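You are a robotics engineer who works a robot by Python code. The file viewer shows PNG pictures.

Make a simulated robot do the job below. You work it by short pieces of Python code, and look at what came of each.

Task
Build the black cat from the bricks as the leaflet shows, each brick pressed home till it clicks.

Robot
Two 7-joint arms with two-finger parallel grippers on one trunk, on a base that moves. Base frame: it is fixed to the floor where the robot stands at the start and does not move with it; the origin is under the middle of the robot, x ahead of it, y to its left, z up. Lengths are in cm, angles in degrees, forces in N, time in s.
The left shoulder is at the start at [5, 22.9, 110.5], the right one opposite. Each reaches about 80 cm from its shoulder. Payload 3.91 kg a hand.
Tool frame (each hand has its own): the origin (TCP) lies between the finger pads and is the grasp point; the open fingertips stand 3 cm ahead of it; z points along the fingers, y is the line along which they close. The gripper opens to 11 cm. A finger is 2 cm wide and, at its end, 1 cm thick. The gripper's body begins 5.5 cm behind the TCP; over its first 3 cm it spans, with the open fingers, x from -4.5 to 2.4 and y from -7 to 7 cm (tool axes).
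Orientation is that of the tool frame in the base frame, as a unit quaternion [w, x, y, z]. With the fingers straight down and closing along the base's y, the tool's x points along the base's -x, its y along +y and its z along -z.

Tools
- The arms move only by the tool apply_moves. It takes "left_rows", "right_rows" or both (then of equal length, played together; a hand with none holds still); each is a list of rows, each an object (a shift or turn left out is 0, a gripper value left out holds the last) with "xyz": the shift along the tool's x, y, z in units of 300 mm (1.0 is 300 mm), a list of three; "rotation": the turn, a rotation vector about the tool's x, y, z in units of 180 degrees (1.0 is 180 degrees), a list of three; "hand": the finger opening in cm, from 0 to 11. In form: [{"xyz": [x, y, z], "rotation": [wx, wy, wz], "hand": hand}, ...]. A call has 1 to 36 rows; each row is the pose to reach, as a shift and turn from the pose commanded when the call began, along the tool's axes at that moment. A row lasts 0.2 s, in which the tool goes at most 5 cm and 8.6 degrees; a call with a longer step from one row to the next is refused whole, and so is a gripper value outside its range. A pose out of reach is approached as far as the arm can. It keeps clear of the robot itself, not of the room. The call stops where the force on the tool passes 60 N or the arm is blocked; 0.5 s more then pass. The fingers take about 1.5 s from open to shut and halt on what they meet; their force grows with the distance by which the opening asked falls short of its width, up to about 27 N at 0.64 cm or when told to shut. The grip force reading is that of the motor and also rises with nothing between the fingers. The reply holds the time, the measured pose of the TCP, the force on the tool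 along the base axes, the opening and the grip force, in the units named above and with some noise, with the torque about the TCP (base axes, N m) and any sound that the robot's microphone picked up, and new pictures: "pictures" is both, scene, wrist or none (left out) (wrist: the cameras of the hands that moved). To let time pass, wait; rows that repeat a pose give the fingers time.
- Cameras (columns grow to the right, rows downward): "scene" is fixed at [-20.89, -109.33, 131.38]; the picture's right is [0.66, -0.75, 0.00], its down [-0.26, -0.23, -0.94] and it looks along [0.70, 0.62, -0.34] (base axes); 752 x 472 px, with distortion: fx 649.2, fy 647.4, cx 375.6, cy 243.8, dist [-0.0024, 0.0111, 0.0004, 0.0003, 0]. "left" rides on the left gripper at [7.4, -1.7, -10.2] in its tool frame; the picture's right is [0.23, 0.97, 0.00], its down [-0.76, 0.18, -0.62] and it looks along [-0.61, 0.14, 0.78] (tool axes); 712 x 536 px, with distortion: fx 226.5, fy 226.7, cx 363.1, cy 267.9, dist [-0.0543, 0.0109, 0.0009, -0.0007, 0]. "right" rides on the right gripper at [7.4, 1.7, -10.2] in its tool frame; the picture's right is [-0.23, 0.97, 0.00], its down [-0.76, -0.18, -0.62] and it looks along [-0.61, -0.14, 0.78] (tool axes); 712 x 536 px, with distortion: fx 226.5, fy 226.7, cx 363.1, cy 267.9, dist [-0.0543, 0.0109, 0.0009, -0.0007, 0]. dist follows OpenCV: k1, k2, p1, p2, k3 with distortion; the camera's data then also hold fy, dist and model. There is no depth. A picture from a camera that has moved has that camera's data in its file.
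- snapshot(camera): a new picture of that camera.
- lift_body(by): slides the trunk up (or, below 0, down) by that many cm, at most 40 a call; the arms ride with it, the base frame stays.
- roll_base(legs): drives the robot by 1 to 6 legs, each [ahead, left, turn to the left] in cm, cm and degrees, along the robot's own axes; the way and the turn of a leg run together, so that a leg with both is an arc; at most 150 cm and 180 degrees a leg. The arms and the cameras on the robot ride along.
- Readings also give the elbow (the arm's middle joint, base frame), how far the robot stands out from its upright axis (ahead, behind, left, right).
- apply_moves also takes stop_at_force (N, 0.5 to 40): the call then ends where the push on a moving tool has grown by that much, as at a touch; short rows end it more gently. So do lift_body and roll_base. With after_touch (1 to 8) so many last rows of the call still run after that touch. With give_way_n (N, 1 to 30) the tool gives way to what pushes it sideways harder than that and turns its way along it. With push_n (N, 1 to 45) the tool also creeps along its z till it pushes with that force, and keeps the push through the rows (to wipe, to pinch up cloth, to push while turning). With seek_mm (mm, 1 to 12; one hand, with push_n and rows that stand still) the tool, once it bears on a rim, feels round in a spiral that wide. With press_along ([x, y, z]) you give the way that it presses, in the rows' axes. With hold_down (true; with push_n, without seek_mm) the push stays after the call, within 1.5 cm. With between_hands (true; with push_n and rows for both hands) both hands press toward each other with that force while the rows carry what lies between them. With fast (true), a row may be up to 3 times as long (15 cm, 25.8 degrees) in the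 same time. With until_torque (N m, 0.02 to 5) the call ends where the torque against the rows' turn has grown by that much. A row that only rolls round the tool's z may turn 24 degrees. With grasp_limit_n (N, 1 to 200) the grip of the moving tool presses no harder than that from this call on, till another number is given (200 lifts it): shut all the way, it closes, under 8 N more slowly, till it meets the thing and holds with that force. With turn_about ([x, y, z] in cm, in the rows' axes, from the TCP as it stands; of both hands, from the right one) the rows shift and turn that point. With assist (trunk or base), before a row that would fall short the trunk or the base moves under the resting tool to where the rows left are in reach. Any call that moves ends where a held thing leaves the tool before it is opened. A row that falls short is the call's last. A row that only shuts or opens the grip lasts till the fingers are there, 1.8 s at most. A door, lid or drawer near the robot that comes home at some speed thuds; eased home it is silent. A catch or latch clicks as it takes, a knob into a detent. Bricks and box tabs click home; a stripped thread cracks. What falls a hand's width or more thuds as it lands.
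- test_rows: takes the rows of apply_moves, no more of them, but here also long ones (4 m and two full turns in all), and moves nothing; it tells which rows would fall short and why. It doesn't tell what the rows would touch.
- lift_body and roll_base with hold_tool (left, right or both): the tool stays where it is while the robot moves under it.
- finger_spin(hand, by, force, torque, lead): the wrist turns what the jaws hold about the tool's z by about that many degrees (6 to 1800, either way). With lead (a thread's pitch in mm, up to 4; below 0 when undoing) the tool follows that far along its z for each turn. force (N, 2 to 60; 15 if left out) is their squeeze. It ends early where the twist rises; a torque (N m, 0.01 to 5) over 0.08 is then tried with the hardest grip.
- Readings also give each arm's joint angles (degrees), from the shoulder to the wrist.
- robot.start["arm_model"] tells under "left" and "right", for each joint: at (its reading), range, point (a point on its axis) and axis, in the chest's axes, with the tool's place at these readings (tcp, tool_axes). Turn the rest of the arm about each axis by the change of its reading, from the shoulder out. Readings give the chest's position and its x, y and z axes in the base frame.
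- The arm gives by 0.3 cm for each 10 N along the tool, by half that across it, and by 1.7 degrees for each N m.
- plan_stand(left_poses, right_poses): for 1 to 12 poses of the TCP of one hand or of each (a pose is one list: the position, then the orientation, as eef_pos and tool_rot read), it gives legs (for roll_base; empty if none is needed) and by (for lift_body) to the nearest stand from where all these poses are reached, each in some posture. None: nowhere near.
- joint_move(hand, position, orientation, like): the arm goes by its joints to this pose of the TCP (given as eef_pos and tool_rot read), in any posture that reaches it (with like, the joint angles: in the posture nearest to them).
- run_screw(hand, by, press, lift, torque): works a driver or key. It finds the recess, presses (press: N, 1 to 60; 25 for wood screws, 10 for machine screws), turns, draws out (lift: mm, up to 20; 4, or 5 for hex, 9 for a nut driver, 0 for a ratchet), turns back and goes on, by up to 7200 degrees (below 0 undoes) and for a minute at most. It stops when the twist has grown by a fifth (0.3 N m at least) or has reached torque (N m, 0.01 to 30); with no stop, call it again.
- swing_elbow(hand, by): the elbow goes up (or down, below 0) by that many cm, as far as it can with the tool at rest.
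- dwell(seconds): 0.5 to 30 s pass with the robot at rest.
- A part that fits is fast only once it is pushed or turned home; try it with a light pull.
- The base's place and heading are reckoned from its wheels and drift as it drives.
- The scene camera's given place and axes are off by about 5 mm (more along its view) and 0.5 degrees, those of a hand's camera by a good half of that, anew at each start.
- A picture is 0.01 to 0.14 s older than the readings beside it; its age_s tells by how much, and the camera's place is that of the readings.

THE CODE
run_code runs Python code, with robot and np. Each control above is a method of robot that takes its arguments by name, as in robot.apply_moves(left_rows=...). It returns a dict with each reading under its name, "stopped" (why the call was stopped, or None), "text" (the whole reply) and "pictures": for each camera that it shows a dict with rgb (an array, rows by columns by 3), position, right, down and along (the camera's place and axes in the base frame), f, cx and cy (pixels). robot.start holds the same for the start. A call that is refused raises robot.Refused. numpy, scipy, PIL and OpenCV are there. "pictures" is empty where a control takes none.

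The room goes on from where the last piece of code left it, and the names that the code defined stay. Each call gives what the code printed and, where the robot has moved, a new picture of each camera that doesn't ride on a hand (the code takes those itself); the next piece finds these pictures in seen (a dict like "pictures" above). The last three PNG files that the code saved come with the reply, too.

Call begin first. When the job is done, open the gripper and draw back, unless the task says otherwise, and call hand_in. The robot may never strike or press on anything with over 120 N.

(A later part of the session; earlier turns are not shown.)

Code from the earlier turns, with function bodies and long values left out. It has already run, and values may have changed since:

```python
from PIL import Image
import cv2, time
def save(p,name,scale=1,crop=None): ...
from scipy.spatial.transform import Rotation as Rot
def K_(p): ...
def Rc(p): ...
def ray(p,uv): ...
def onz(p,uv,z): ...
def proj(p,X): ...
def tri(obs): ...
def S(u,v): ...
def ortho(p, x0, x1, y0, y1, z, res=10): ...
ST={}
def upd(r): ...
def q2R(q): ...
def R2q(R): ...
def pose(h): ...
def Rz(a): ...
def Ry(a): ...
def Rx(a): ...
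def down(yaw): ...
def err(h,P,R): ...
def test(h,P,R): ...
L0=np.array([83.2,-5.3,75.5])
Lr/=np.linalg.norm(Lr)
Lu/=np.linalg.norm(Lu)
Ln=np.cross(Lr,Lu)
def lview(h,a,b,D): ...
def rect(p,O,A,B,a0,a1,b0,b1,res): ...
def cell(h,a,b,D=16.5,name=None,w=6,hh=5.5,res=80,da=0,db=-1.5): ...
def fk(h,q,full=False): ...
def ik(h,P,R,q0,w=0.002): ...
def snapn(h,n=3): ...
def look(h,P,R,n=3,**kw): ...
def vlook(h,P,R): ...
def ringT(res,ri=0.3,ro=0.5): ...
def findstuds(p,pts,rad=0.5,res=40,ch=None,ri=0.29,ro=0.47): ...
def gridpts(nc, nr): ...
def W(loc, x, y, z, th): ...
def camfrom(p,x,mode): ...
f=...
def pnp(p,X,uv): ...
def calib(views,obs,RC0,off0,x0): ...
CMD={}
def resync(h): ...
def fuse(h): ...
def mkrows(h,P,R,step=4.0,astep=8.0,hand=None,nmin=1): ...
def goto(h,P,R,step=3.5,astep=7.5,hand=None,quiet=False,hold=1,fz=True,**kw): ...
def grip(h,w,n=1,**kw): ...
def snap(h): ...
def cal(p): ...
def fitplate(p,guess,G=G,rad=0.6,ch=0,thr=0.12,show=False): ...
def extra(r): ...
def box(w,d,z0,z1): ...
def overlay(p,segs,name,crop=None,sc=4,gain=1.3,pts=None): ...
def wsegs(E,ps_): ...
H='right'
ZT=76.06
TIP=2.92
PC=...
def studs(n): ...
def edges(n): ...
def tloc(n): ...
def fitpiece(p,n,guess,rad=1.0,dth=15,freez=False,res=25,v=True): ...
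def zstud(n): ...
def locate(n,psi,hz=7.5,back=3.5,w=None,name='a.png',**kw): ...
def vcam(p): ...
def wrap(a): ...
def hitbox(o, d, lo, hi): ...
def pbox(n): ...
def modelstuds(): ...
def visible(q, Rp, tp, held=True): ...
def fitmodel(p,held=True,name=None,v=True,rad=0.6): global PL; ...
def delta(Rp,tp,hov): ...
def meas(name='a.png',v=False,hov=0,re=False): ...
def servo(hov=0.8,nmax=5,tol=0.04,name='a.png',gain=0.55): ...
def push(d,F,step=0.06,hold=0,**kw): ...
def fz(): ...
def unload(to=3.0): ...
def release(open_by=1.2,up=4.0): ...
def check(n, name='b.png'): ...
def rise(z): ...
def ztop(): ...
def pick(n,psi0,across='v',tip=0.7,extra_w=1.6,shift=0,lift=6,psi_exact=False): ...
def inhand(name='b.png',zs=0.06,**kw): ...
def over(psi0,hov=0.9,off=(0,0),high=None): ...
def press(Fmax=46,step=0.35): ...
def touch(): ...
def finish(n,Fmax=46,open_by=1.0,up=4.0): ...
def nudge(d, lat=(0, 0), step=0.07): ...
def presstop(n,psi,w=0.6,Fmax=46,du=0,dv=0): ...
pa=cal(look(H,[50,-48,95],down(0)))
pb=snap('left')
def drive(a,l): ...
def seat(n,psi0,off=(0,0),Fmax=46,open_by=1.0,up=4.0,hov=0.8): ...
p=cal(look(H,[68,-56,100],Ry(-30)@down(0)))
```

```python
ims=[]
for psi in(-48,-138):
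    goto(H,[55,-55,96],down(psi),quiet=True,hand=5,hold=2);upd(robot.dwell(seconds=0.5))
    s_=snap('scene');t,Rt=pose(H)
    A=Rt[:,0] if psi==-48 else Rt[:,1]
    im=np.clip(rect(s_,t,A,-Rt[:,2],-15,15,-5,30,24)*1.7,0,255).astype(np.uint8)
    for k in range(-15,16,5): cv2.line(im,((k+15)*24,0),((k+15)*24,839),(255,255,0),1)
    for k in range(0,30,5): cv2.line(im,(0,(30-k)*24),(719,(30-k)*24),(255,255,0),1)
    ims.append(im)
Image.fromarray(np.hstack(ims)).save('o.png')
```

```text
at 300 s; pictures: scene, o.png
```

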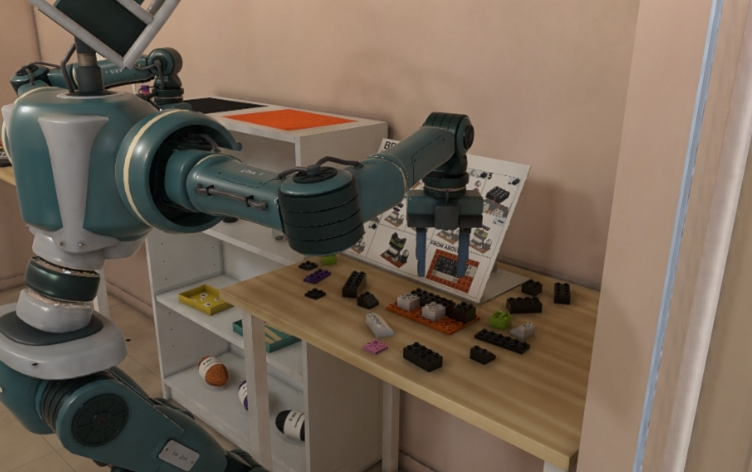

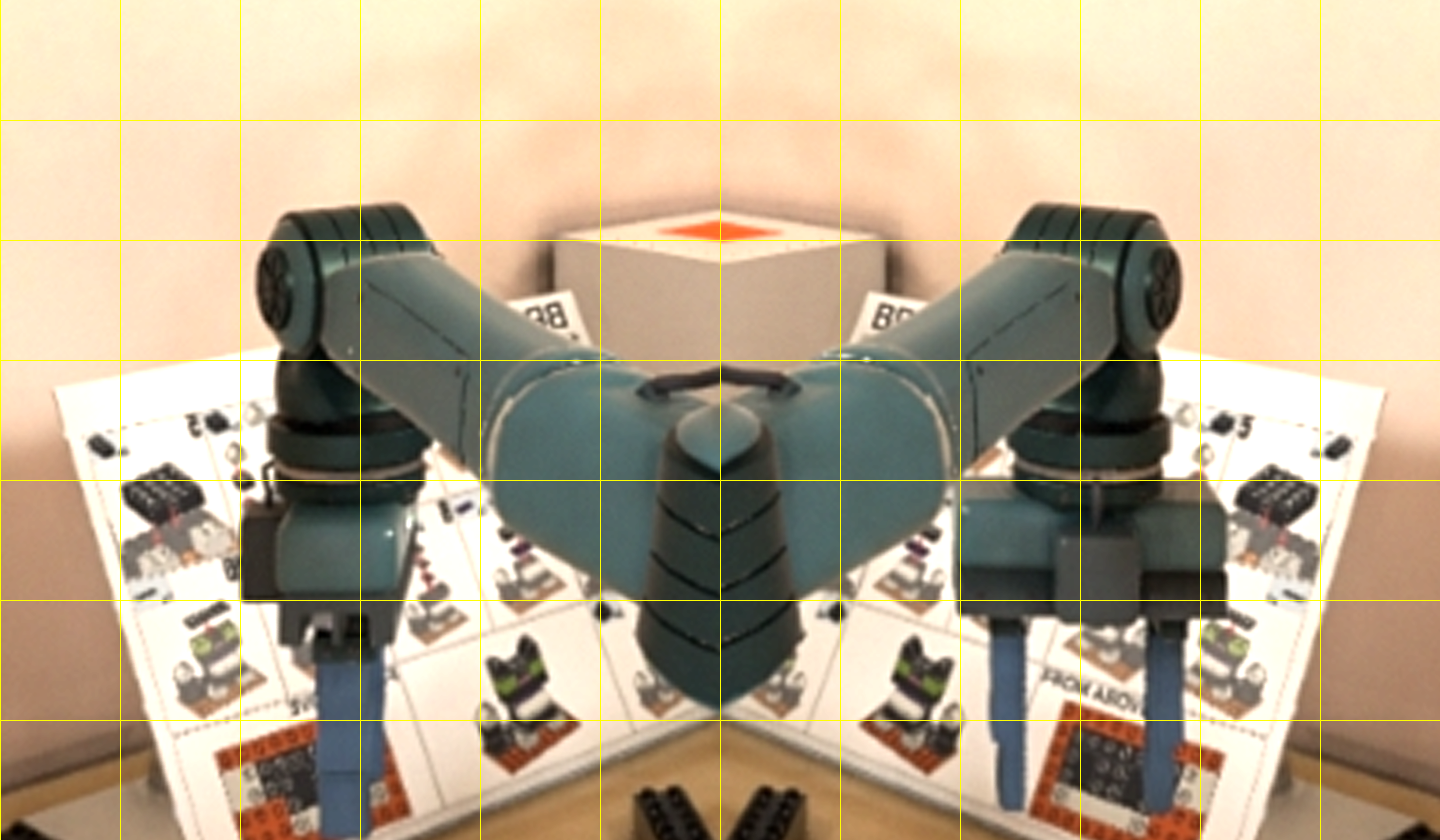

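```python
print(onz(pb,[(250,0),(350,0),(400,0)],0),onz(pa,[(350,0),(465,0),(600,0)],0))
def boxpts(lo,hi,st=0.7):
    g=[np.linspace(a,b,max(2,int((b-a)/st)+1)) for a,b in zip(lo,hi)]
    return np.array(np.meshgrid(*g)).reshape(3,-1).T
GP=np.vstack([boxpts([-4.5,-5.8,-11.5],[2.8,5.8,-5.5]),boxpts([5.2,-0.6,-12.8],[9.8,4.0,-8.2]),boxpts([-3.8,-3.8,-23],[3.8,3.8,-11.5]),boxpts([-1.4,-4.5,-5.5],[1.4,4.5,0.5])])
def clear(P,R):
    X=GP@R.T+P;d=X-L0;a=d@Lr;b=d@Lu;n=d@Ln
    dl=np.sqrt(np.maximum(0,np.maximum(-1.5-a,a-41.4))**2+np.maximum(0,np.maximum(-b,b-32))**2+np.maximum(0,np.abs(n)-0.8)**2).min()
    return dict(leaflet=round(dl,1),back=round(103-X[:,0].max(),1),right=round(X[:,1].min()+81.3,1),low=round(X[:,2].min()-ZT,1))
def elbowy(P,R,sh=None):
    if sh is None: sh=np.array(ST['chest position'])+[5,-22.9,0]
    w=np.array(P)-R[:,2]*19;d=w-sh;L=np.linalg.norm(d);a=(31.06**2-30.07**2+L*L)/(2*L);r=np.sqrt(max(0,31.06**2-a*a));u=d/L
    return round(L,1),round(sh[1]+a*u[1]-r*np.sqrt(1-u[1]**2),1)
def lean(psi,t): return down(psi)@Ry(t)   # t>0: the fingers point toward the tool's +x, the wrist leans to -x
def gpose(x,y,R,tip=0.8): return np.array([x,y,ZT+tip])-R[:,2]*TIP
sh=np.array([37,-49,110.5])
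for nm,(x,y),R in(('K22b',(94,-50.2),lean(-270,-22)),('K24c',(95.6,-56.1),lean(-152,25)),('K24b',(84.9,-53.5),lean(-47,15)),('K24b',(84.9,-53.5),lean(-47,0))):
    P=gpose(x,y,R);print(nm,P,R[:,2],clear(P,R),elbowy(P,R,sh),clear(P-R[:,2]*7,R),clear(P+[0,0,7],R))
```

```text
[[ 26.859 -37.303   0.   ]
 [ 19.356  -4.344   0.   ]
 [ 15.423  12.066   0.   ]] [[ 18.366 -44.458   0.   ]
 [ 26.167  -8.932   0.   ]
 [ 35.469  33.035   0.   ]]
K22b [ 94.    -51.294  79.567] [-0.     0.375 -0.927] {'leaflet': np.float64(2.2), 'back': np.float64(3.2), 'right': np.float64(16.1), 'low': np.float64(2.5)} (np.float64(59.3), np.float64(-61.1)) {'leaflet': np.float64(4.7), 'back': np.float64(3.2), 'right': np.float64(13.5), 'low': np.float64(9.0)} {'leaflet': np.float64(2.1), 'back': np.float64(3.2), 'right': np.float64(16.1), 'low': np.float64(9.5)}
K24c [ 94.51  -56.679  79.506] [ 0.373  0.198 -0.906] {'leaflet': np.float64(5.0), 'back': np.float64(1.8), 'right': np.float64(15.1), 'low': np.float64(2.4)} (np.float64(53.5), np.float64(-69.3)) {'leaflet': np.float64(6.0), 'back': np.float64(4.4), 'right': np.float64(13.7), 'low': np.float64(8.7)} {'leaflet': np.float64(4.4), 'back': np.float64(1.8), 'right': np.float64(15.1), 'low': np.float64(9.4)}
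K24b [ 85.415 -54.053  79.681] [-0.177  0.189 -0.966] {'leaflet': np.float64(2.2), 'back': np.float64(8.2), 'right': np.float64(17.6), 'low': np.float64(2.8)} (np.float64(53.9), np.float64(-67.6)) {'leaflet': np.float64(3.6), 'back': np.float64(7.0), 'right': np.float64(16.3), 'low': np.float64(9.5)} {'leaflet': np.float64(3.0), 'back': np.float64(8.2), 'right': np.float64(17.6), 'low': np.float64(9.8)}
K24b [ 84.9  -53.5   79.78] [ 0.  0. -1.] {'leaflet': np.float64(0.6), 'back': np.float64(10.8), 'right': np.float64(20.6), 'low': np.float64(3.2)} (np.float64(49.5), np.float64(-69.2)) {'leaflet': np.float64(2.5), 'back': np.float64(10.8), 'right': np.float64(20.6), 'low': np.float64(10.2)} {'leaflet': np.float64(2.5), 'back': np.float64(10.8), 'right': np.float64(20.6), 'low': np.float64(10.2)}
at 300 s; pictures: none, as the robot has not moved
```

```python
goto(H,[62,-15,100],down(-200),quiet=True)
print(ST['right_elbow'],ST['left_elbow'],ST['left_eef_pos'])
drive(0,-20)
print(ST['right_elbow'])
r=upd(robot.roll_base(legs=[[9,0,0]],stop_at_force=10));upd(robot.dwell(seconds=1.0))
for h in('left','right'): resync(h)
print(r['text'])
```

```text
[55.55, -44.01, 113.66] [38.1, 46.31, 115.32] [57.54, 23.85, 102.02]
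[23.62, -25.6, 0.2] None  [62.24, -34.74, 99.95]
[55.49, -63.56, 113.13]
t: 311.0
left_eef_pos: [65.41, 3.98, 102.09]
left_tool_rot: [-0.003, -0.004, 1.0, -0.001]
left_force: [0.1, -0.1, 0.1]
left_moment: [-0.03, 0.0, 0.01]
left_gripper_width: 10.99
left_grasp_force: 0.1
left_joint angles: [122.5, 72.3, -102.3, 124.4, -71.0, 99.9, -127.2]
left_elbow: [45.84, 26.04, 115.38]
right_eef_pos: [70.16, -34.65, 99.91]
right_tool_rot: [-0.001, 0.985, -0.17, 0.0]
right_force: [0.5, 0.5, -0.1]
right_moment: [0.02, 0.03, -0.02]
right_gripper_width: 5.05
right_grasp_force: 0.0
right_joint angles: [97.7, 33.2, -81.0, 112.4, -78.7, 99.5, 100.8]
right_elbow: [63.73, -63.89, 113.31]
trunk travel left (down, up): [-31.6, 18.7]
robot x, y, heading: [31.4, -25.75, 0.3]
stands out: [47.4, 29.5, 58.3, 44.3]
chest position: [31.75, -25.64, 109.62]
chest axes: [[1.0, 0.0067, 0.0], [-0.0067, 1.0, 0.0], [0.0, 0.0, 1.0]]
stops so far: 1
stopped in leg 1: the robot was blocked (the scanner: something stands in the base's way); the commanded pose is now the measured one
at 312 s; pictures: scene
```

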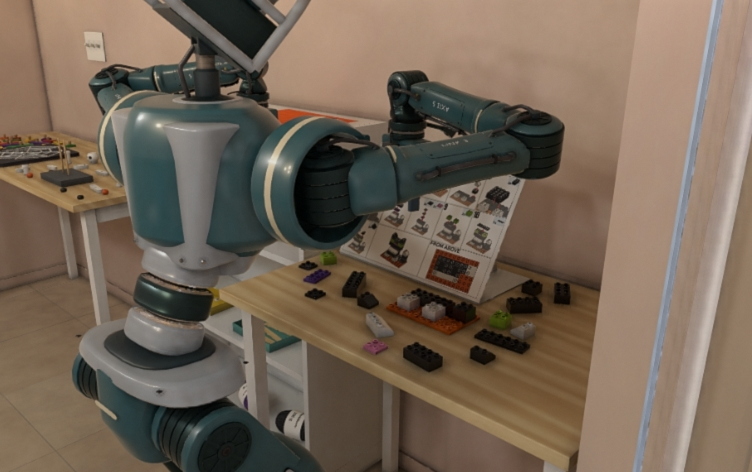

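```python
def pathok(P,R,v=True):
    P0,R0=CMD[H];rv=Rot.from_matrix(R0.T@R).as_rotvec();worst=dict(leaflet=99,back=99,right=99,low=99);ey=0;Lm=0
    for s in np.linspace(0,1,12):
        Pi=P0+s*(np.array(P)-P0);Ri=R0@Rot.from_rotvec(rv*s).as_matrix();c=clear(Pi,Ri)
        for k in c: worst[k]=float(min(worst[k],c[k]))
        L,e=elbowy(Pi,Ri);ey=min(ey,e);Lm=max(Lm,L)
    t=test(H,P,R);ok=worst['leaflet']>1.3 and worst['back']>1.3 and worst['right']>3 and ey>-73.5 and 'every row' in t
    if v or not ok: print('path',np.round(P,1),worst,'elbow y',ey,'L',Lm,'' if 'every row' in t else t)
    return ok
def sgoto(P,R,**kw):
    assert pathok(P,R),'path refused'
    return goto(H,P,R,**{'quiet':True,**kw})
sgoto([71,-39,92],down(-270));upd(robot.dwell(seconds=0.5));p=snapn(H);fitmodel(p,held=False,rad=0.75);fitmodel(p,held=False,name='a.png')
R1=lean(-270,-22)
sgoto([84,-42,98],R1);sgoto([92,-52.5,90],R1,hand=4.8)
upd(robot.dwell(seconds=0.5));p=cal(snapn(H));save(p,'r.png',1.6,(0,0,712,400));print(ST['right_elbow'])
f=fitpiece(p,'K22b',[94,-50.2,zstud('K22b'),-90],dth=20);fitpiece(p,'K22b',f,rad=0.2,dth=2,freez=True)
overlay(p,wsegs(edges('K22b'),f),'c.png',sc=5,pts=W(studs('K22b'),*f),gain=2.2);
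```

```text
path [ 71 -39  92] {'leaflet': 13.0, 'back': 23.4, 'right': 32.5, 'low': 15.4} elbow y -67.5 L 37.3 
right at [70.93, -39.14, 92.02] err [ 0.07  0.14 -0.02] [-0.1 -0.2  0.3] F [1.0, 0.4, 0.1] w 5.05 stopped None stops so far: 1
plate [ 71.61 -41.07  77.11 -91.7 ] tilt [-0.32  0.01] studs 44 / 44 res 0.25
plate [ 71.61 -41.07  77.11 -91.7 ] tilt [-0.32  0.01] studs 44 / 44 res 0.25
path [ 84 -42  98] {'leaflet': 4.7, 'back': 13.2, 'right': 25.4, 'low': 15.4} elbow y -68.7 L 47.6 
right at [84.04, -41.94, 97.95] err [-0.04 -0.06  0.05] [ 0.2  0.1 -0.1] F [0.6, 0.7, -0.7] w 5.05 stopped None stops so far: 1
path [ 92.  -52.5  90. ] {'leaflet': 0.0, 'back': 5.2, 'right': 14.9, 'low': 13.0} elbow y -68.0 L 56.4 
Traceback (most recent call last):
  File "code47", line 16, in <module>
    sgoto([84,-42,98],R1);sgoto([92,-52.5,90],R1,hand=4.8)
                          ~~~~~^^^^^^^^^^^^^^^^^^^^^^^^^^^
  File "code47", line 12, in sgoto
    assert pathok(P,R),'path refused'
           ~~~~~~^^^^^
AssertionError: path refused
at 316 s; pictures: scene, a.png
```

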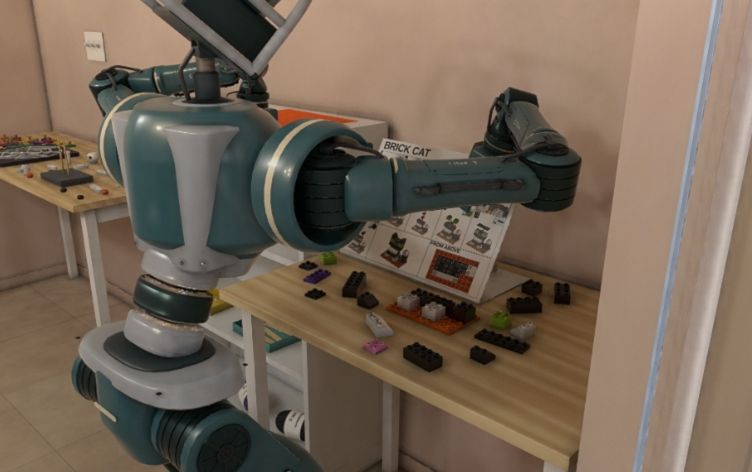

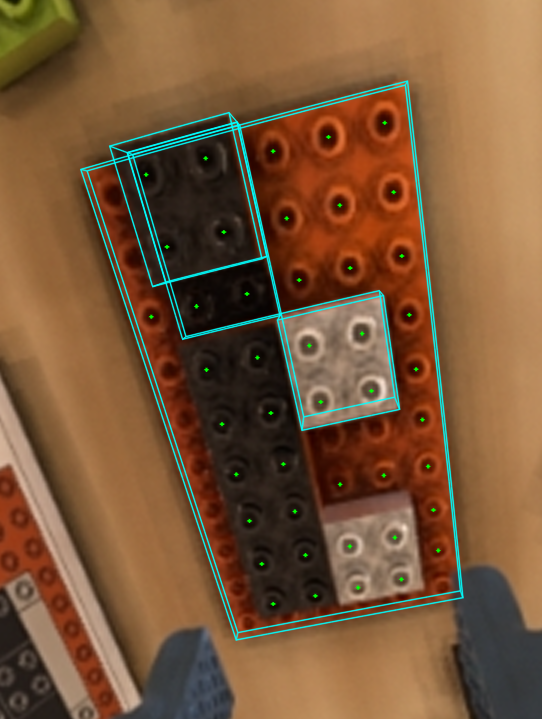

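```python
def extra(r):
    std=('t:','left_','right_','trunk travel','robot x','stands out','chest ','right joints allow','left joints allow','stopped','stops so far')
    return ' | '.join(l for l in r['text'].split('\n') if not l.startswith(std))
sgoto([86,-51,97],R1);sgoto([92,-52,87],R1,hand=4.8)
upd(robot.dwell(seconds=0.5));p=cal(snapn(H));save(p,'r.png',1.6,(0,0,712,400));print(ST['right_elbow'])
f=fitpiece(p,'K22b',[94,-50,zstud('K22b'),-90],dth=20);fitpiece(p,'K22b',f,rad=0.2,dth=2,freez=True)
overlay(p,wsegs(edges('K22b'),f),'c.png',sc=5,pts=W(studs('K22b'),*f),gain=2.2);
```

```text
path [ 86 -51  97] {'leaflet': 3.4, 'back': 11.2, 'right': 16.4, 'low': 20.0} elbow y -70.3 L 50.5 
path [ 92 -52  87] {'leaflet': 2.2, 'back': 5.2, 'right': 15.4, 'low': 10.0} elbow y -70.3 L 56.5 
[62.61, -65.23, 105.51]
K22b fit [ 94.54 -49.88  78.43 -91.06] studs 4 / 4 score [1.02 0.86 0.97 0.83] res 0.07
K22b fit [ 94.53 -49.9   78.45 -91.06] studs 4 / 4 score [1.02 0.86 0.97 0.82] res 0.07
at 319 s; pictures: scene, r.png, c.png
```

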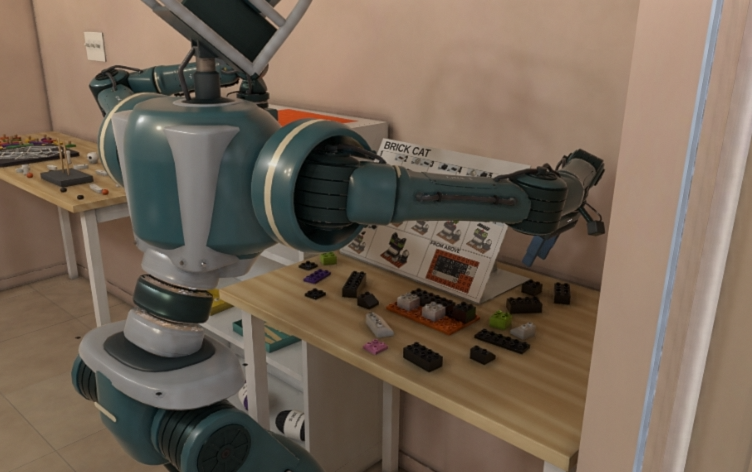

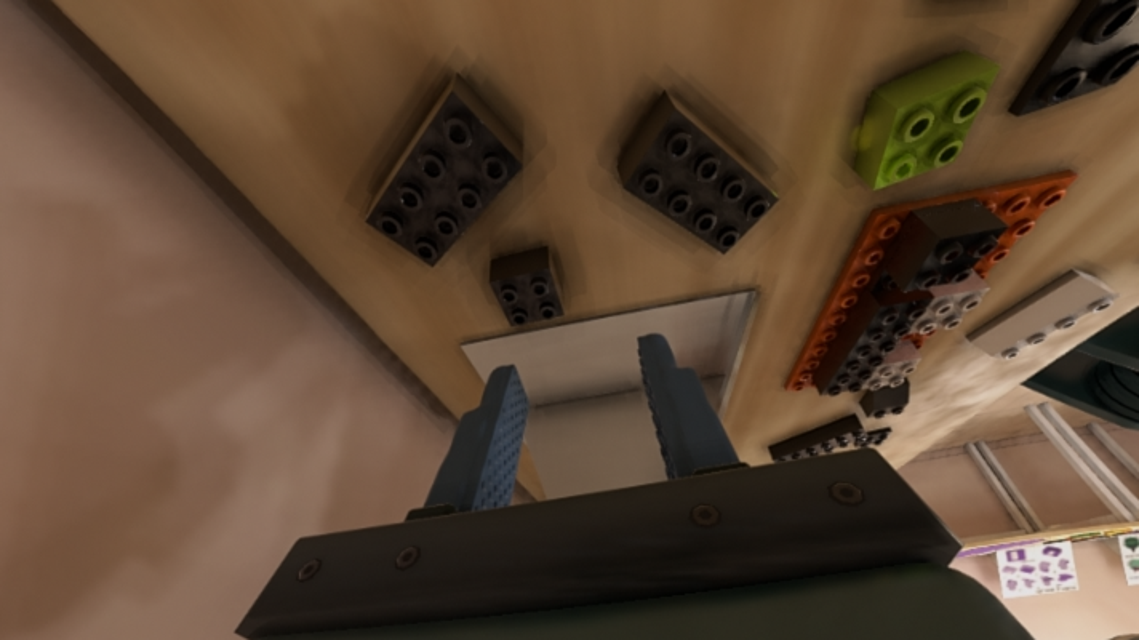

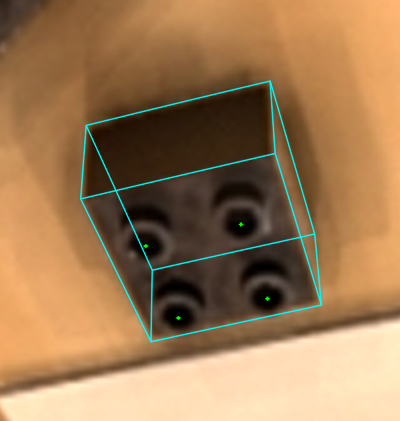

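```python
PC['K22b']['at']=[f[0],f[1],f[3]]
for n,g in(('K24c',[96,-55.8,28]),('K24b',[85,-53.2,-47])):
    f_=fitpiece(p,n,[g[0],g[1],zstud(n),g[2]],dth=15);PC[n]['at']=[f_[0],f_[1],f_[3]]
    overlay(p,wsegs(edges(n),f_),n+'.png',sc=4,pts=W(studs(n),*f_),gain=2.2)
goto('left',[60,20,104],down(0),quiet=True)
def leanpick(n,psi,t,w=4.6,tip=0.85,shift=0):
    x,y,th=PC[n]['at'];R=lean(psi,t);P=gpose(x,y,R,tip)+down(psi)[:,0]*shift
    sgoto(P+[0,0,3.5],R,hand=w,hold=2)
    assert pathok(P,R)
    r=goto(H,P,R,step=0.4,stop_at_force=4)
    if r['stopped']: print('TOUCHED');return False
    grip(H,0);goto(H,P+[0,0,5],R,step=1.2,quiet=True);return True
leanpick('K22b',-271,-22,shift=0.3)
save(snapn(H),'r.png',1.6,(0,0,712,400))
```

```text
K24c fit [ 96.2  -55.88  78.43  28.28] studs 8 / 8 score [0.73 0.76 0.82 0.92 0.74 0.74 0.84 0.89] res 0.2
K24b fit [ 85.62 -53.22  78.43 -43.28] studs 8 / 8 score [1.1  0.98 0.87 0.77 1.1  1.01 0.87 0.78] res 0.15
left at [59.88, 20.47, 104.06] err [ 0.12 -0.47 -0.06] [0.1 0.2 0.2] F [-0.8, 0.0, -1.0] w 10.99 stopped None 
path [ 94.5 -51.3  83.1] {'leaflet': 2.1, 'back': 2.7, 'right': 15.4, 'low': 6.1} elbow y -65.3 L 59.2 
path [ 94.5 -51.3  79.6] {'leaflet': 2.1, 'back': 2.6, 'right': 16.1, 'low': 2.6} elbow y -61.0 L 59.9 
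right at [94.53, -51.25, 79.69] err [-0.02 -0.03 -0.07] [0.1 0.1 0. ] F [0.1, 0.4, -0.5] w 4.66 stopped None 
grip 3.05 27.0 F [-0.7, -0.7, -0.3] None
at 327 s; pictures: scene, K24c.png, K24b.png, r.png
```

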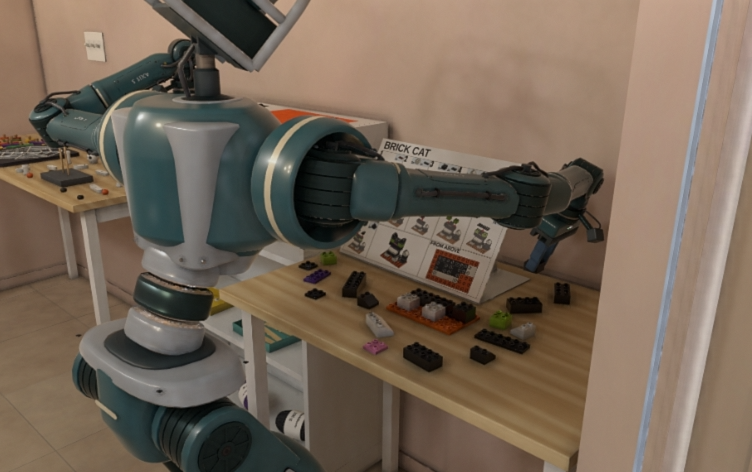

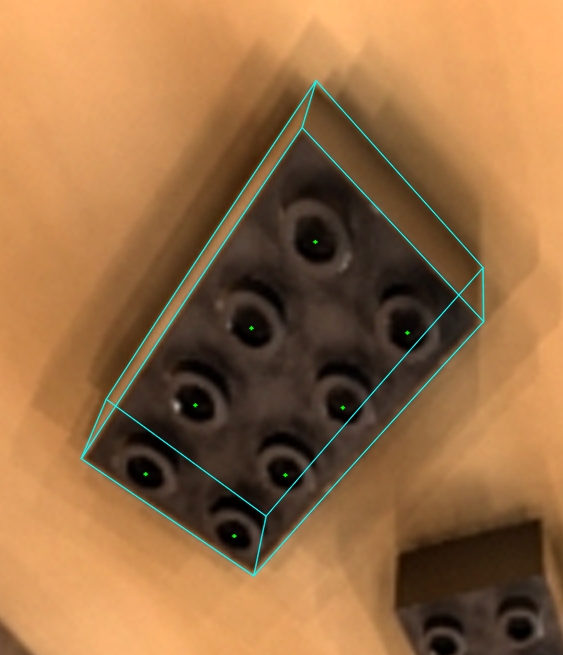

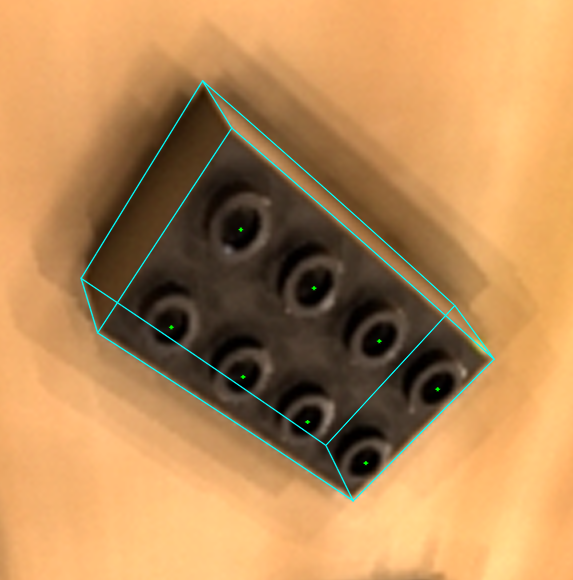

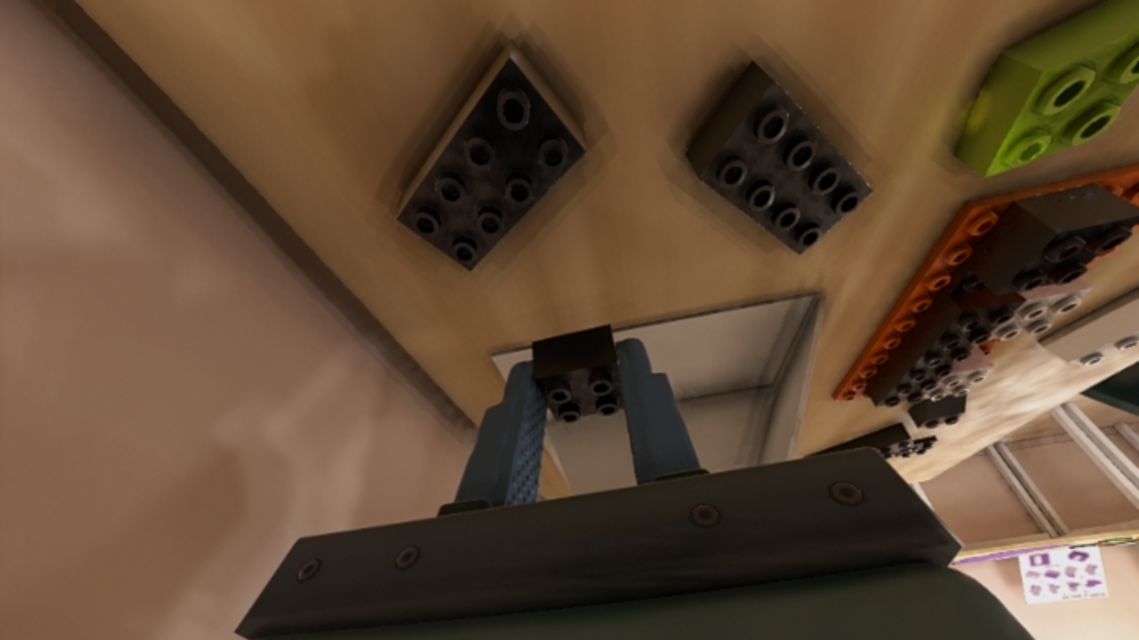

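```python
def leandrop(n,x,y,psi,t,tip=0.85,th=None):
    R=lean(psi,t);P=gpose(x,y,R,tip)
    sgoto(P+[0,0,6],R);sgoto(P+[0,0,0.7],R,step=1.5)
    r=goto(H,P-[0,0,0.5],R,step=0.08,hold=0,stop_at_force=3,fz=False)
    grip(H,4.6,n=2);Pn,Rn=CMD[H];goto(H,Pn+[0,0,7],Rn,step=1.5,quiet=True)
    PC[n]['at']=[x,y,psi if th is None else th]
R1=lean(-271,-22)
sgoto([87,-52,94],R1);sgoto([82,-42,96],lean(-250,-22));sgoto([66,-32,93],lean(-180,-22))
leandrop('K22b',57.5,-28,-180,-22,th=-90)
save(snapn(H),'r.png',1.6,(0,0,712,400))
```

```text
path [ 87 -52  94] {'leaflet': 2.0, 'back': 2.6, 'right': 15.4, 'low': 7.6} elbow y -70.2 L 59.1 
path [ 82 -42  96] {'leaflet': 2.1, 'back': 10.2, 'right': 15.4, 'low': 17.0} elbow y -70.2 L 51.4 
path [ 66 -32  93] {'leaflet': 5.4, 'back': 13.2, 'right': 24.9, 'low': 16.0} elbow y -67.6 L 47.9 
path [ 58.6 -28.   85.6] {'leaflet': 13.7, 'back': 23.1, 'right': 43.5, 'low': 8.6} elbow y -61.0 L 40.0 
path [ 58.6 -28.   80.3] {'leaflet': 13.5, 'back': 30.5, 'right': 47.5, 'low': 3.3} elbow y -58.1 L 37.4 
right at [58.67, -28.05, 79.66] err [-0.08  0.05 -0.54] [0.2 0.2 0.2] F [0.2, -0.4, 0.6] w 3.05 stopped stopped in row 10 (right hand): the force on the tool changed by as much as was asked; the commanded pose now lies on the row's line, as far along as the tool got 
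grip 4.55 0.0 F [-0.8, 0.0, 0.0] None
at 339 s; pictures: scene, r.png
```

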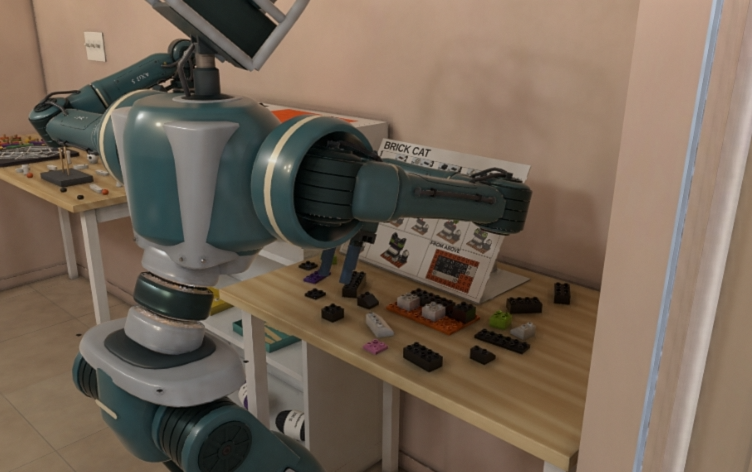

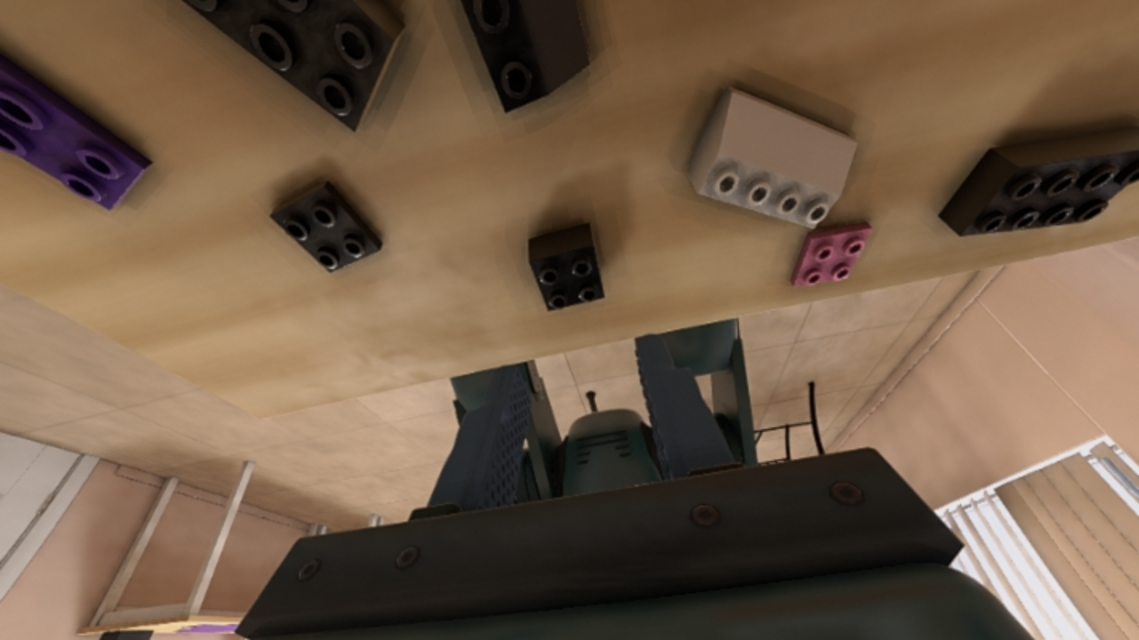

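```python
R2=lean(-151.7,28)
sgoto([66,-32,95],lean(-170,0));sgoto([84,-40,99],lean(-160,10));sgoto([88,-48,100],lean(-152,15));sgoto([93,-56,90],R2)
upd(robot.dwell(seconds=0.5));p=cal(snapn(H));save(p,'r.png',1.6,(0,0,712,400));print(ST['right_elbow'])
```

```text
path [ 66 -32  95] {'leaflet': 16.9, 'back': 26.7, 'right': 42.8, 'low': 9.7} elbow y -62.0 L 35.8 
path [ 84 -40  99] {'leaflet': 7.0, 'back': 9.9, 'right': 33.7, 'low': 18.4} elbow y -65.0 L 45.5 
path [ 88 -48 100] {'leaflet': 4.9, 'back': 6.6, 'right': 24.7, 'low': 22.2} elbow y -68.5 L 47.7 
path [ 93 -56  90] {'leaflet': 1.9, 'back': 3.9, 'right': 15.2, 'low': 12.8} elbow y -71.7 L 49.9 
[57.27, -71.5, 105.64]
at 345 s; pictures: scene, r.png
```

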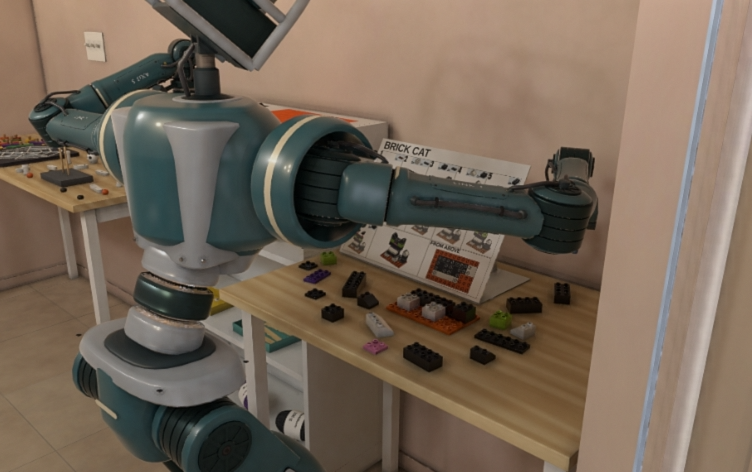

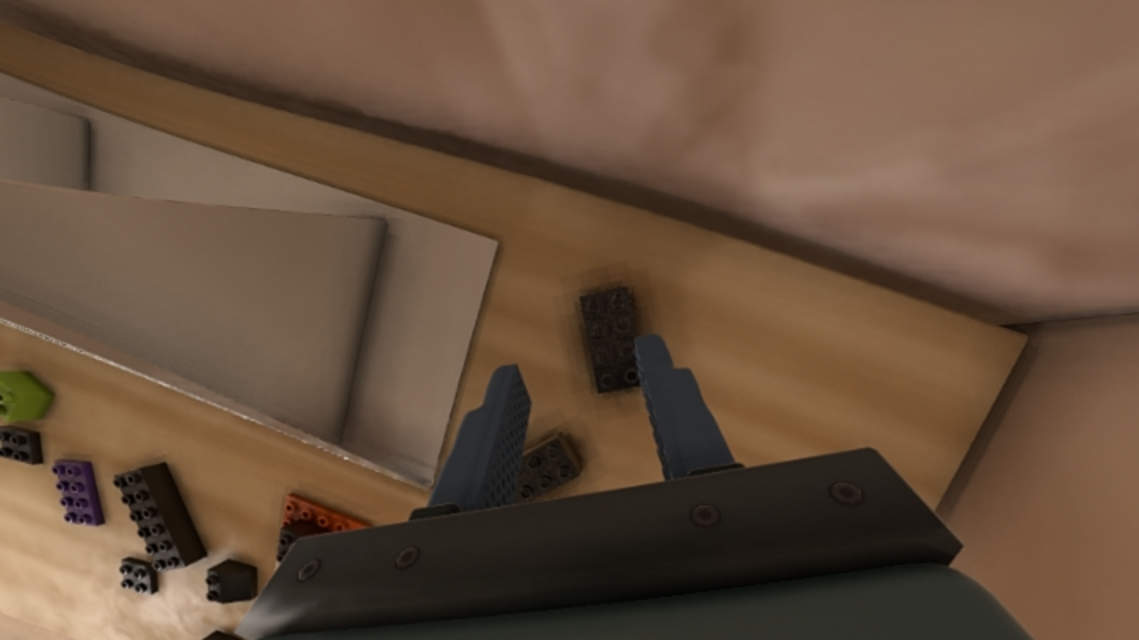

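```python
f_=fitpiece(p,'K24c',[*PC['K24c']['at'][:2],zstud('K24c'),PC['K24c']['at'][2]],dth=3,rad=0.5)
if leanpick('K24c',-151.7,28,w=4.8):
    sgoto([93,-55.5,91],R2);sgoto([88,-48,100],lean(-152,15));sgoto([82,-38,99],lean(-140,15));sgoto([68,-25,96],lean(-70,15));sgoto([60,-14,92],lean(0,28))
    leandrop('K24c',55,-10.5,0,28,th=0)
save(snapn(H),'r.png',1.6,(0,0,712,400))
```

```text
K24c fit [ 96.25 -55.96  78.43  28.14] studs 8 / 8 score [0.61 0.21 0.17 0.15 0.22 0.11 0.1  0.18] res 0.46
path [ 95.  -56.5  83. ] {'leaflet': 4.1, 'back': 1.9, 'right': 14.7, 'low': 5.8} elbow y -71.7 L 52.8 
path [ 95.  -56.5  79.5] {'leaflet': 4.5, 'back': 1.9, 'right': 14.7, 'low': 2.3} elbow y -69.7 L 53.6 
right at [94.86, -56.53, 79.23] err [0.13 0.   0.26] [-0.2  0.  -0.2] F [0.7, 1.0, 0.1] w 4.79 stopped None 
grip 3.08 26.7 F [0.4, 0.5, -0.6] None 
path [ 93.  -55.5  91. ] {'leaflet': 3.8, 'back': 1.9, 'right': 14.7, 'low': 7.3} elbow y -71.6 L 52.6 
path [ 88 -48 100] {'leaflet': 1.9, 'back': 3.9, 'right': 15.7, 'low': 13.8} elbow y -71.6 L 49.7 
path [ 82 -38  99] {'leaflet': 4.8, 'back': 6.6, 'right': 24.7, 'low': 22.1} elbow y -68.5 L 47.7 
path [ 68 -25  96] {'leaflet': 7.9, 'back': 12.8, 'right': 34.2, 'low': 19.1} elbow y -66.2 L 42.8 
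path [ 60 -14  92] {'leaflet': 17.9, 'back': 26.6, 'right': 46.0, 'low': 14.8} elbow y -59.4 L 47.2 
path [ 56.4 -10.5  85.5] {'leaflet': 22.8, 'back': 28.9, 'right': 61.5, 'low': 8.3} elbow y -44.1 L 48.1 
path [ 56.4 -10.5  80.2] {'leaflet': 20.2, 'back': 32.5, 'right': 65.0, 'low': 3.0} elbow y -40.6 L 49.2 
right at [56.53, -10.42, 79.32] err [-0.16 -0.08 -0.33] [-0.1 -0.   0.1] F [-0.1, -0.4, 1.4] w 3.08 stopped stopped in row 14 (right hand): the force on the tool changed by as much as was asked; the commanded pose now lies on the row's line, as far along as the tool got 
grip 4.58 0.0 F [0.3, 0.2, 0.6] None
at 368 s; pictures: scene, r.png
```

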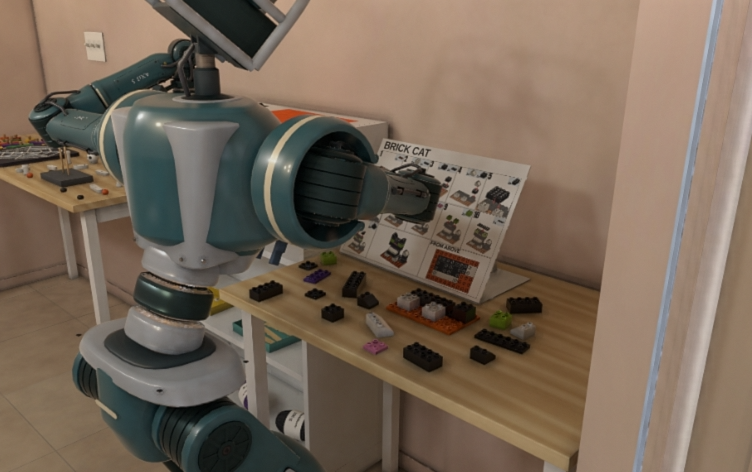

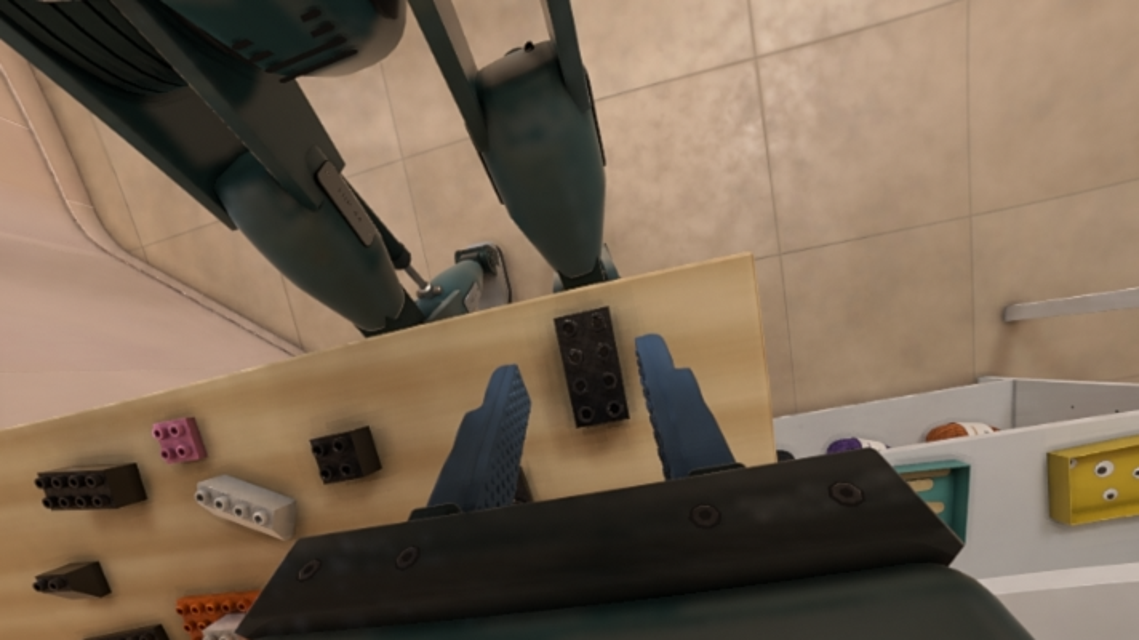

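```python
R3=lean(-43.3,20)
sgoto([62,-18,95],lean(-20,15));sgoto([78,-42,96],lean(-43,10));sgoto([85,-53,89],R3)
upd(robot.dwell(seconds=0.5));p=cal(snapn(H));print(ST['right_elbow'])
f_=fitpiece(p,'K24b',[*PC['K24b']['at'][:2],zstud('K24b'),PC['K24b']['at'][2]],dth=3,rad=0.5);PC['K24b']['at']=[f_[0],f_[1],f_[3]]
if leanpick('K24b',f_[3],20,w=4.8):
    sgoto([85,-53,90],R3);sgoto([78,-42,96],lean(-43,10));sgoto([62,-23,92],lean(0,20))
    leandrop('K24b',55,-19.5,0,20,th=0)
save(snapn(H),'r.png',1.6,(0,0,712,400))
```

```text
path [ 62 -18  95] {'leaflet': 23.0, 'back': 30.7, 'right': 55.3, 'low': 9.1} elbow y -49.7 L 48.0 
path [ 78 -42  96] {'leaflet': 8.9, 'back': 16.3, 'right': 30.7, 'low': 18.1} elbow y -67.3 L 44.1 
path [ 85 -53  89] {'leaflet': 2.0, 'back': 7.1, 'right': 17.7, 'low': 12.0} elbow y -68.3 L 53.8 
[61.36, -66.9, 105.37]
K24b fit [ 85.75 -53.2   78.43 -43.65] studs 8 / 8 score [0.32 0.52 0.32 0.36 0.28 0.55 0.3  0.32] res 0.29
path [ 86.5 -53.9  83.2] {'leaflet': 2.0, 'back': 5.6, 'right': 16.8, 'low': 6.1} elbow y -67.3 L 56.0 
path [ 86.5 -53.9  79.7] {'leaflet': 2.1, 'back': 5.6, 'right': 16.8, 'low': 2.6} elbow y -65.5 L 56.7 
right at [86.46, -53.72, 79.65] err [ 0.01 -0.16  0.  ] [-0.2 -0.  -0.1] F [0.9, -0.6, 0.8] w 4.81 stopped None 
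grip 3.08 27.2 F [0.8, 0.0, -0.1] None 
path [ 85 -53  90] {'leaflet': 2.2, 'back': 5.7, 'right': 16.7, 'low': 7.7} elbow y -67.4 L 55.8 
path [ 78 -42  96] {'leaflet': 2.3, 'back': 7.1, 'right': 17.7, 'low': 13.0} elbow y -68.3 L 53.8 
path [ 62 -23  92] {'leaflet': 8.9, 'back': 16.3, 'right': 30.7, 'low': 15.0} elbow y -67.3 L 44.2 
path [ 56.  -19.5  85.7] {'leaflet': 21.8, 'back': 29.5, 'right': 52.5, 'low': 8.6} elbow y -53.0 L 40.8 
path [ 56.  -19.5  80.4] {'leaflet': 21.2, 'back': 35.6, 'right': 56.0, 'low': 3.3} elbow y -49.4 L 40.4 
right at [56.04, -19.43, 79.7] err [-0.04 -0.07 -0.55] [ 0.  -0.1  0. ] F [0.0, 0.7, 0.6] w 3.08 stopped stopped in row 11 (right hand): the force on the tool changed by as much as was asked; the commanded pose now lies on the row's line, as far along as the tool got 
grip 4.57 0.1 F [-0.1, 0.1, 0.0] None
at 390 s; pictures: scene, r.png
```

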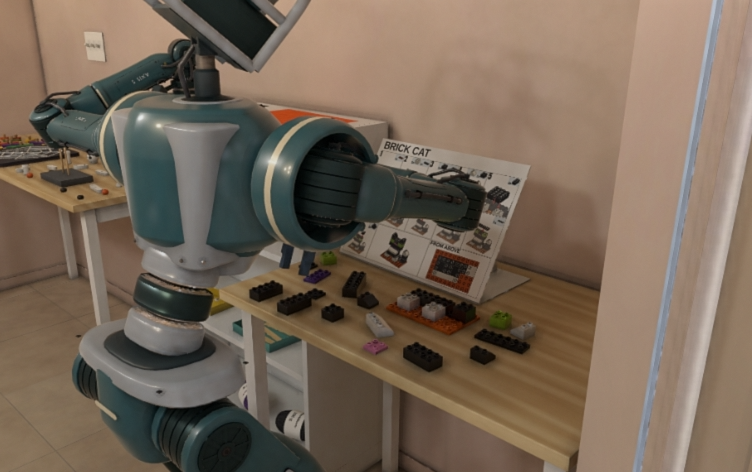

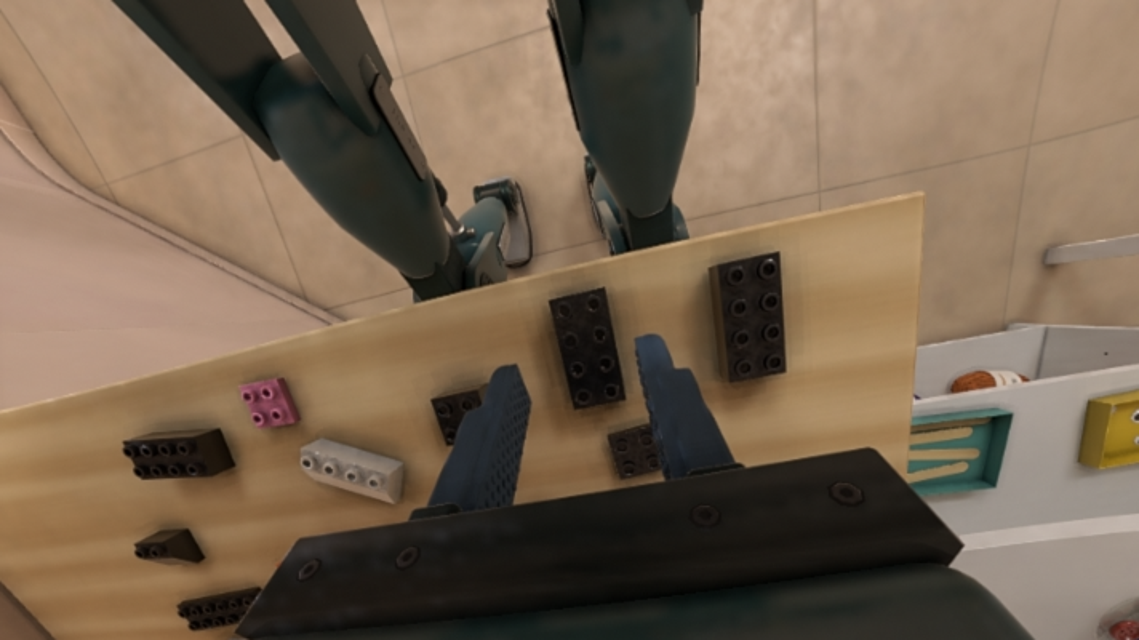

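```python
sgoto([66,-32,95],down(-40))
drive(-8,0);drive(0,16.5)
sgoto([71,-41,90],down(-90));upd(robot.dwell(seconds=0.5));p=snapn(H);fitmodel(p,held=False,rad=0.75);fitmodel(p,held=False,name='a.png')
print(ST['chest position'])
p=locate('K22b',-90,w=5,name='c.png')
```

```text
path [ 66 -32  95] {'leaflet': 19.6, 'back': 29.8, 'right': 42.0, 'low': 9.7} elbow y -62.0 L 39.2 
[23.75, -25.45, 0.7] None  [58.0, -31.97, 95.16]
[24.15, -9.45, 0.7] None  [57.97, -15.78, 94.98]
path [ 71 -41  90] {'leaflet': 11.9, 'back': 26.2, 'right': 35.8, 'low': 13.4} elbow y -58.2 L 43.1 
plate [ 71.91 -41.16  77.15 -91.59] tilt [-0.    0.06] studs 43 / 43 res 0.17
plate [ 71.91 -41.16  77.15 -91.59] tilt [-0.    0.06] studs 43 / 43 res 0.17
[23.75, -9.62, 109.67]
K22b fit [ 57.53 -28.17  78.43 -89.28] studs 4 / 4 score [0.46 0.71 0.77 0.65] res 0.18
K22b fit [ 57.53 -28.16  78.49 -89.26] studs 4 / 4 score [0.47 0.71 0.77 0.65] res 0.18
at 403 s; pictures: scene, a.png, c.png
```

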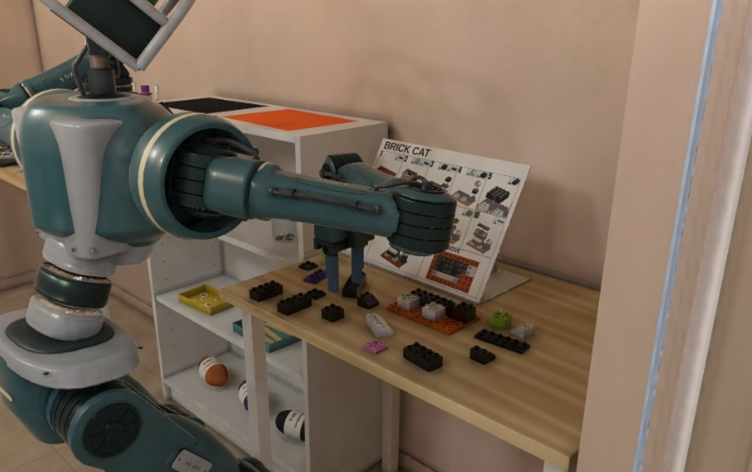

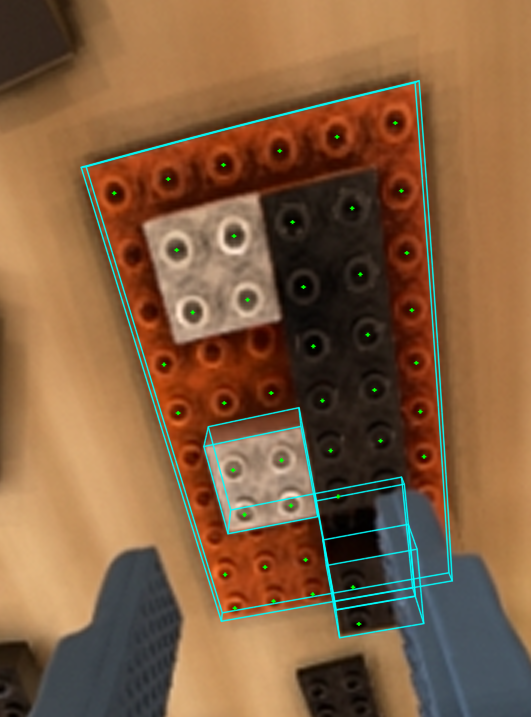

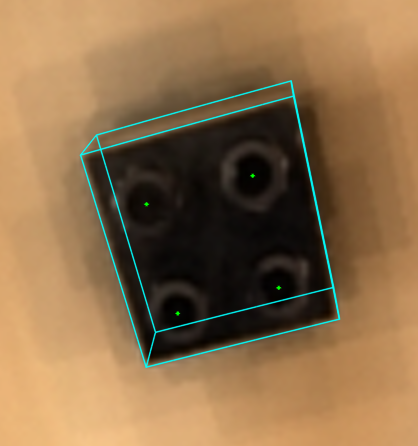

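```python
if pick('K22b',-90,extra_w=1.4):
    inhand(name='c.png');seat('K22b',-92)
```

```text
pick psi -89.3
right at [57.67, -28.19, 79.65] err [-0.14  0.02  0.03] [ 0.   0.  -0.1] F [-0.4, 0.2, 0.1] w 4.55 stopped None 
grip 3.05 27.2 F [-0.9, -0.6, 0.8] None 
K22b fit [-0.05 -0.01 -1.25  0.4 ] studs 4 / 4 score [0.49 0.8  0.54 0.68] res 0.7
free [-0.15  0.01 -1.07  0.22] in hand [-0.07 -0.01 -1.2   0.3 ] expected [ 0.    0.   -1.25  0.  ]
psi -91.9
plate [ 71.84 -41.22  77.21 -91.47] tilt [0.03 0.09] studs 29 / 29 res 0.23
  piece off [-0.014  0.078  0.85 ] angles [-0.07 -0.11 -0.3 ] F [-0.7, -0.3, -0.8] M [0.02, 0.0, 0.0]
  piece off [-0.013  0.083  0.866] angles [-0.04 -0.14  0.23] F [0.1, 0.2, -0.6] M [-0.03, -0.01, 0.01]
  piece off [-0.009  0.082  0.758] angles [-0.06 -0.1   0.22] F [-0.5, 0.2, 0.3] M [0.0, 0.0, 0.0]
  piece off [0.064 0.003 0.808] angles [ 0.26  0.24 -0.31] F [0.4, -0.7, -0.2] M [0.03, 0.0, -0.01]
  piece off [0.058 0.011 0.801] angles [-0.08 -0.09  0.19] F [-0.5, -0.7, 0.3] M [0.0, -0.01, 0.03]
right at [73.23, -47.68, 83.16] err [-0.03  0.02 -0.7 ] [ 0.1 -0.  -0.2] F [0.1, -0.7, 0.1] w 3.05 stopped stopped in row 12 (right hand): the force on the tool changed by as much as was asked; the commanded pose now lies on the row's line, as far along as the tool got 
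  piece off [ 0.034 -0.014  0.316] angles [-0.06 -0.09 -0.09] F [-0.2, 0.4, -0.1] M [0.01, 0.02, -0.01]
   F [-1.1, -0.3, 5.0] z 83.17  
   F [-1.2, -0.1, 7.1] z 82.85  
   F [-2.4, -0.7, 13.0] z 82.8  heard: click
  piece off [ 0.034  0.004 -0.01 ] angles [-0.02 -0.08 -0.15] F [-3.3, -0.2, 12.8] M [0.02, 0.12, 0.02]
unloaded [-1.7, -1.0, 3.1]
grip 4.25 0.0 F [-0.4, 0.0, -0.2] None 
plate [ 71.85 -41.24  77.25 -91.18] tilt [-0.12  0.06] studs 37 / 39 res 0.2
K22b off its place by [-0.14  0.04  0.45] -0.3
at 430 s; pictures: scene, c.png, a.png, b.png
```

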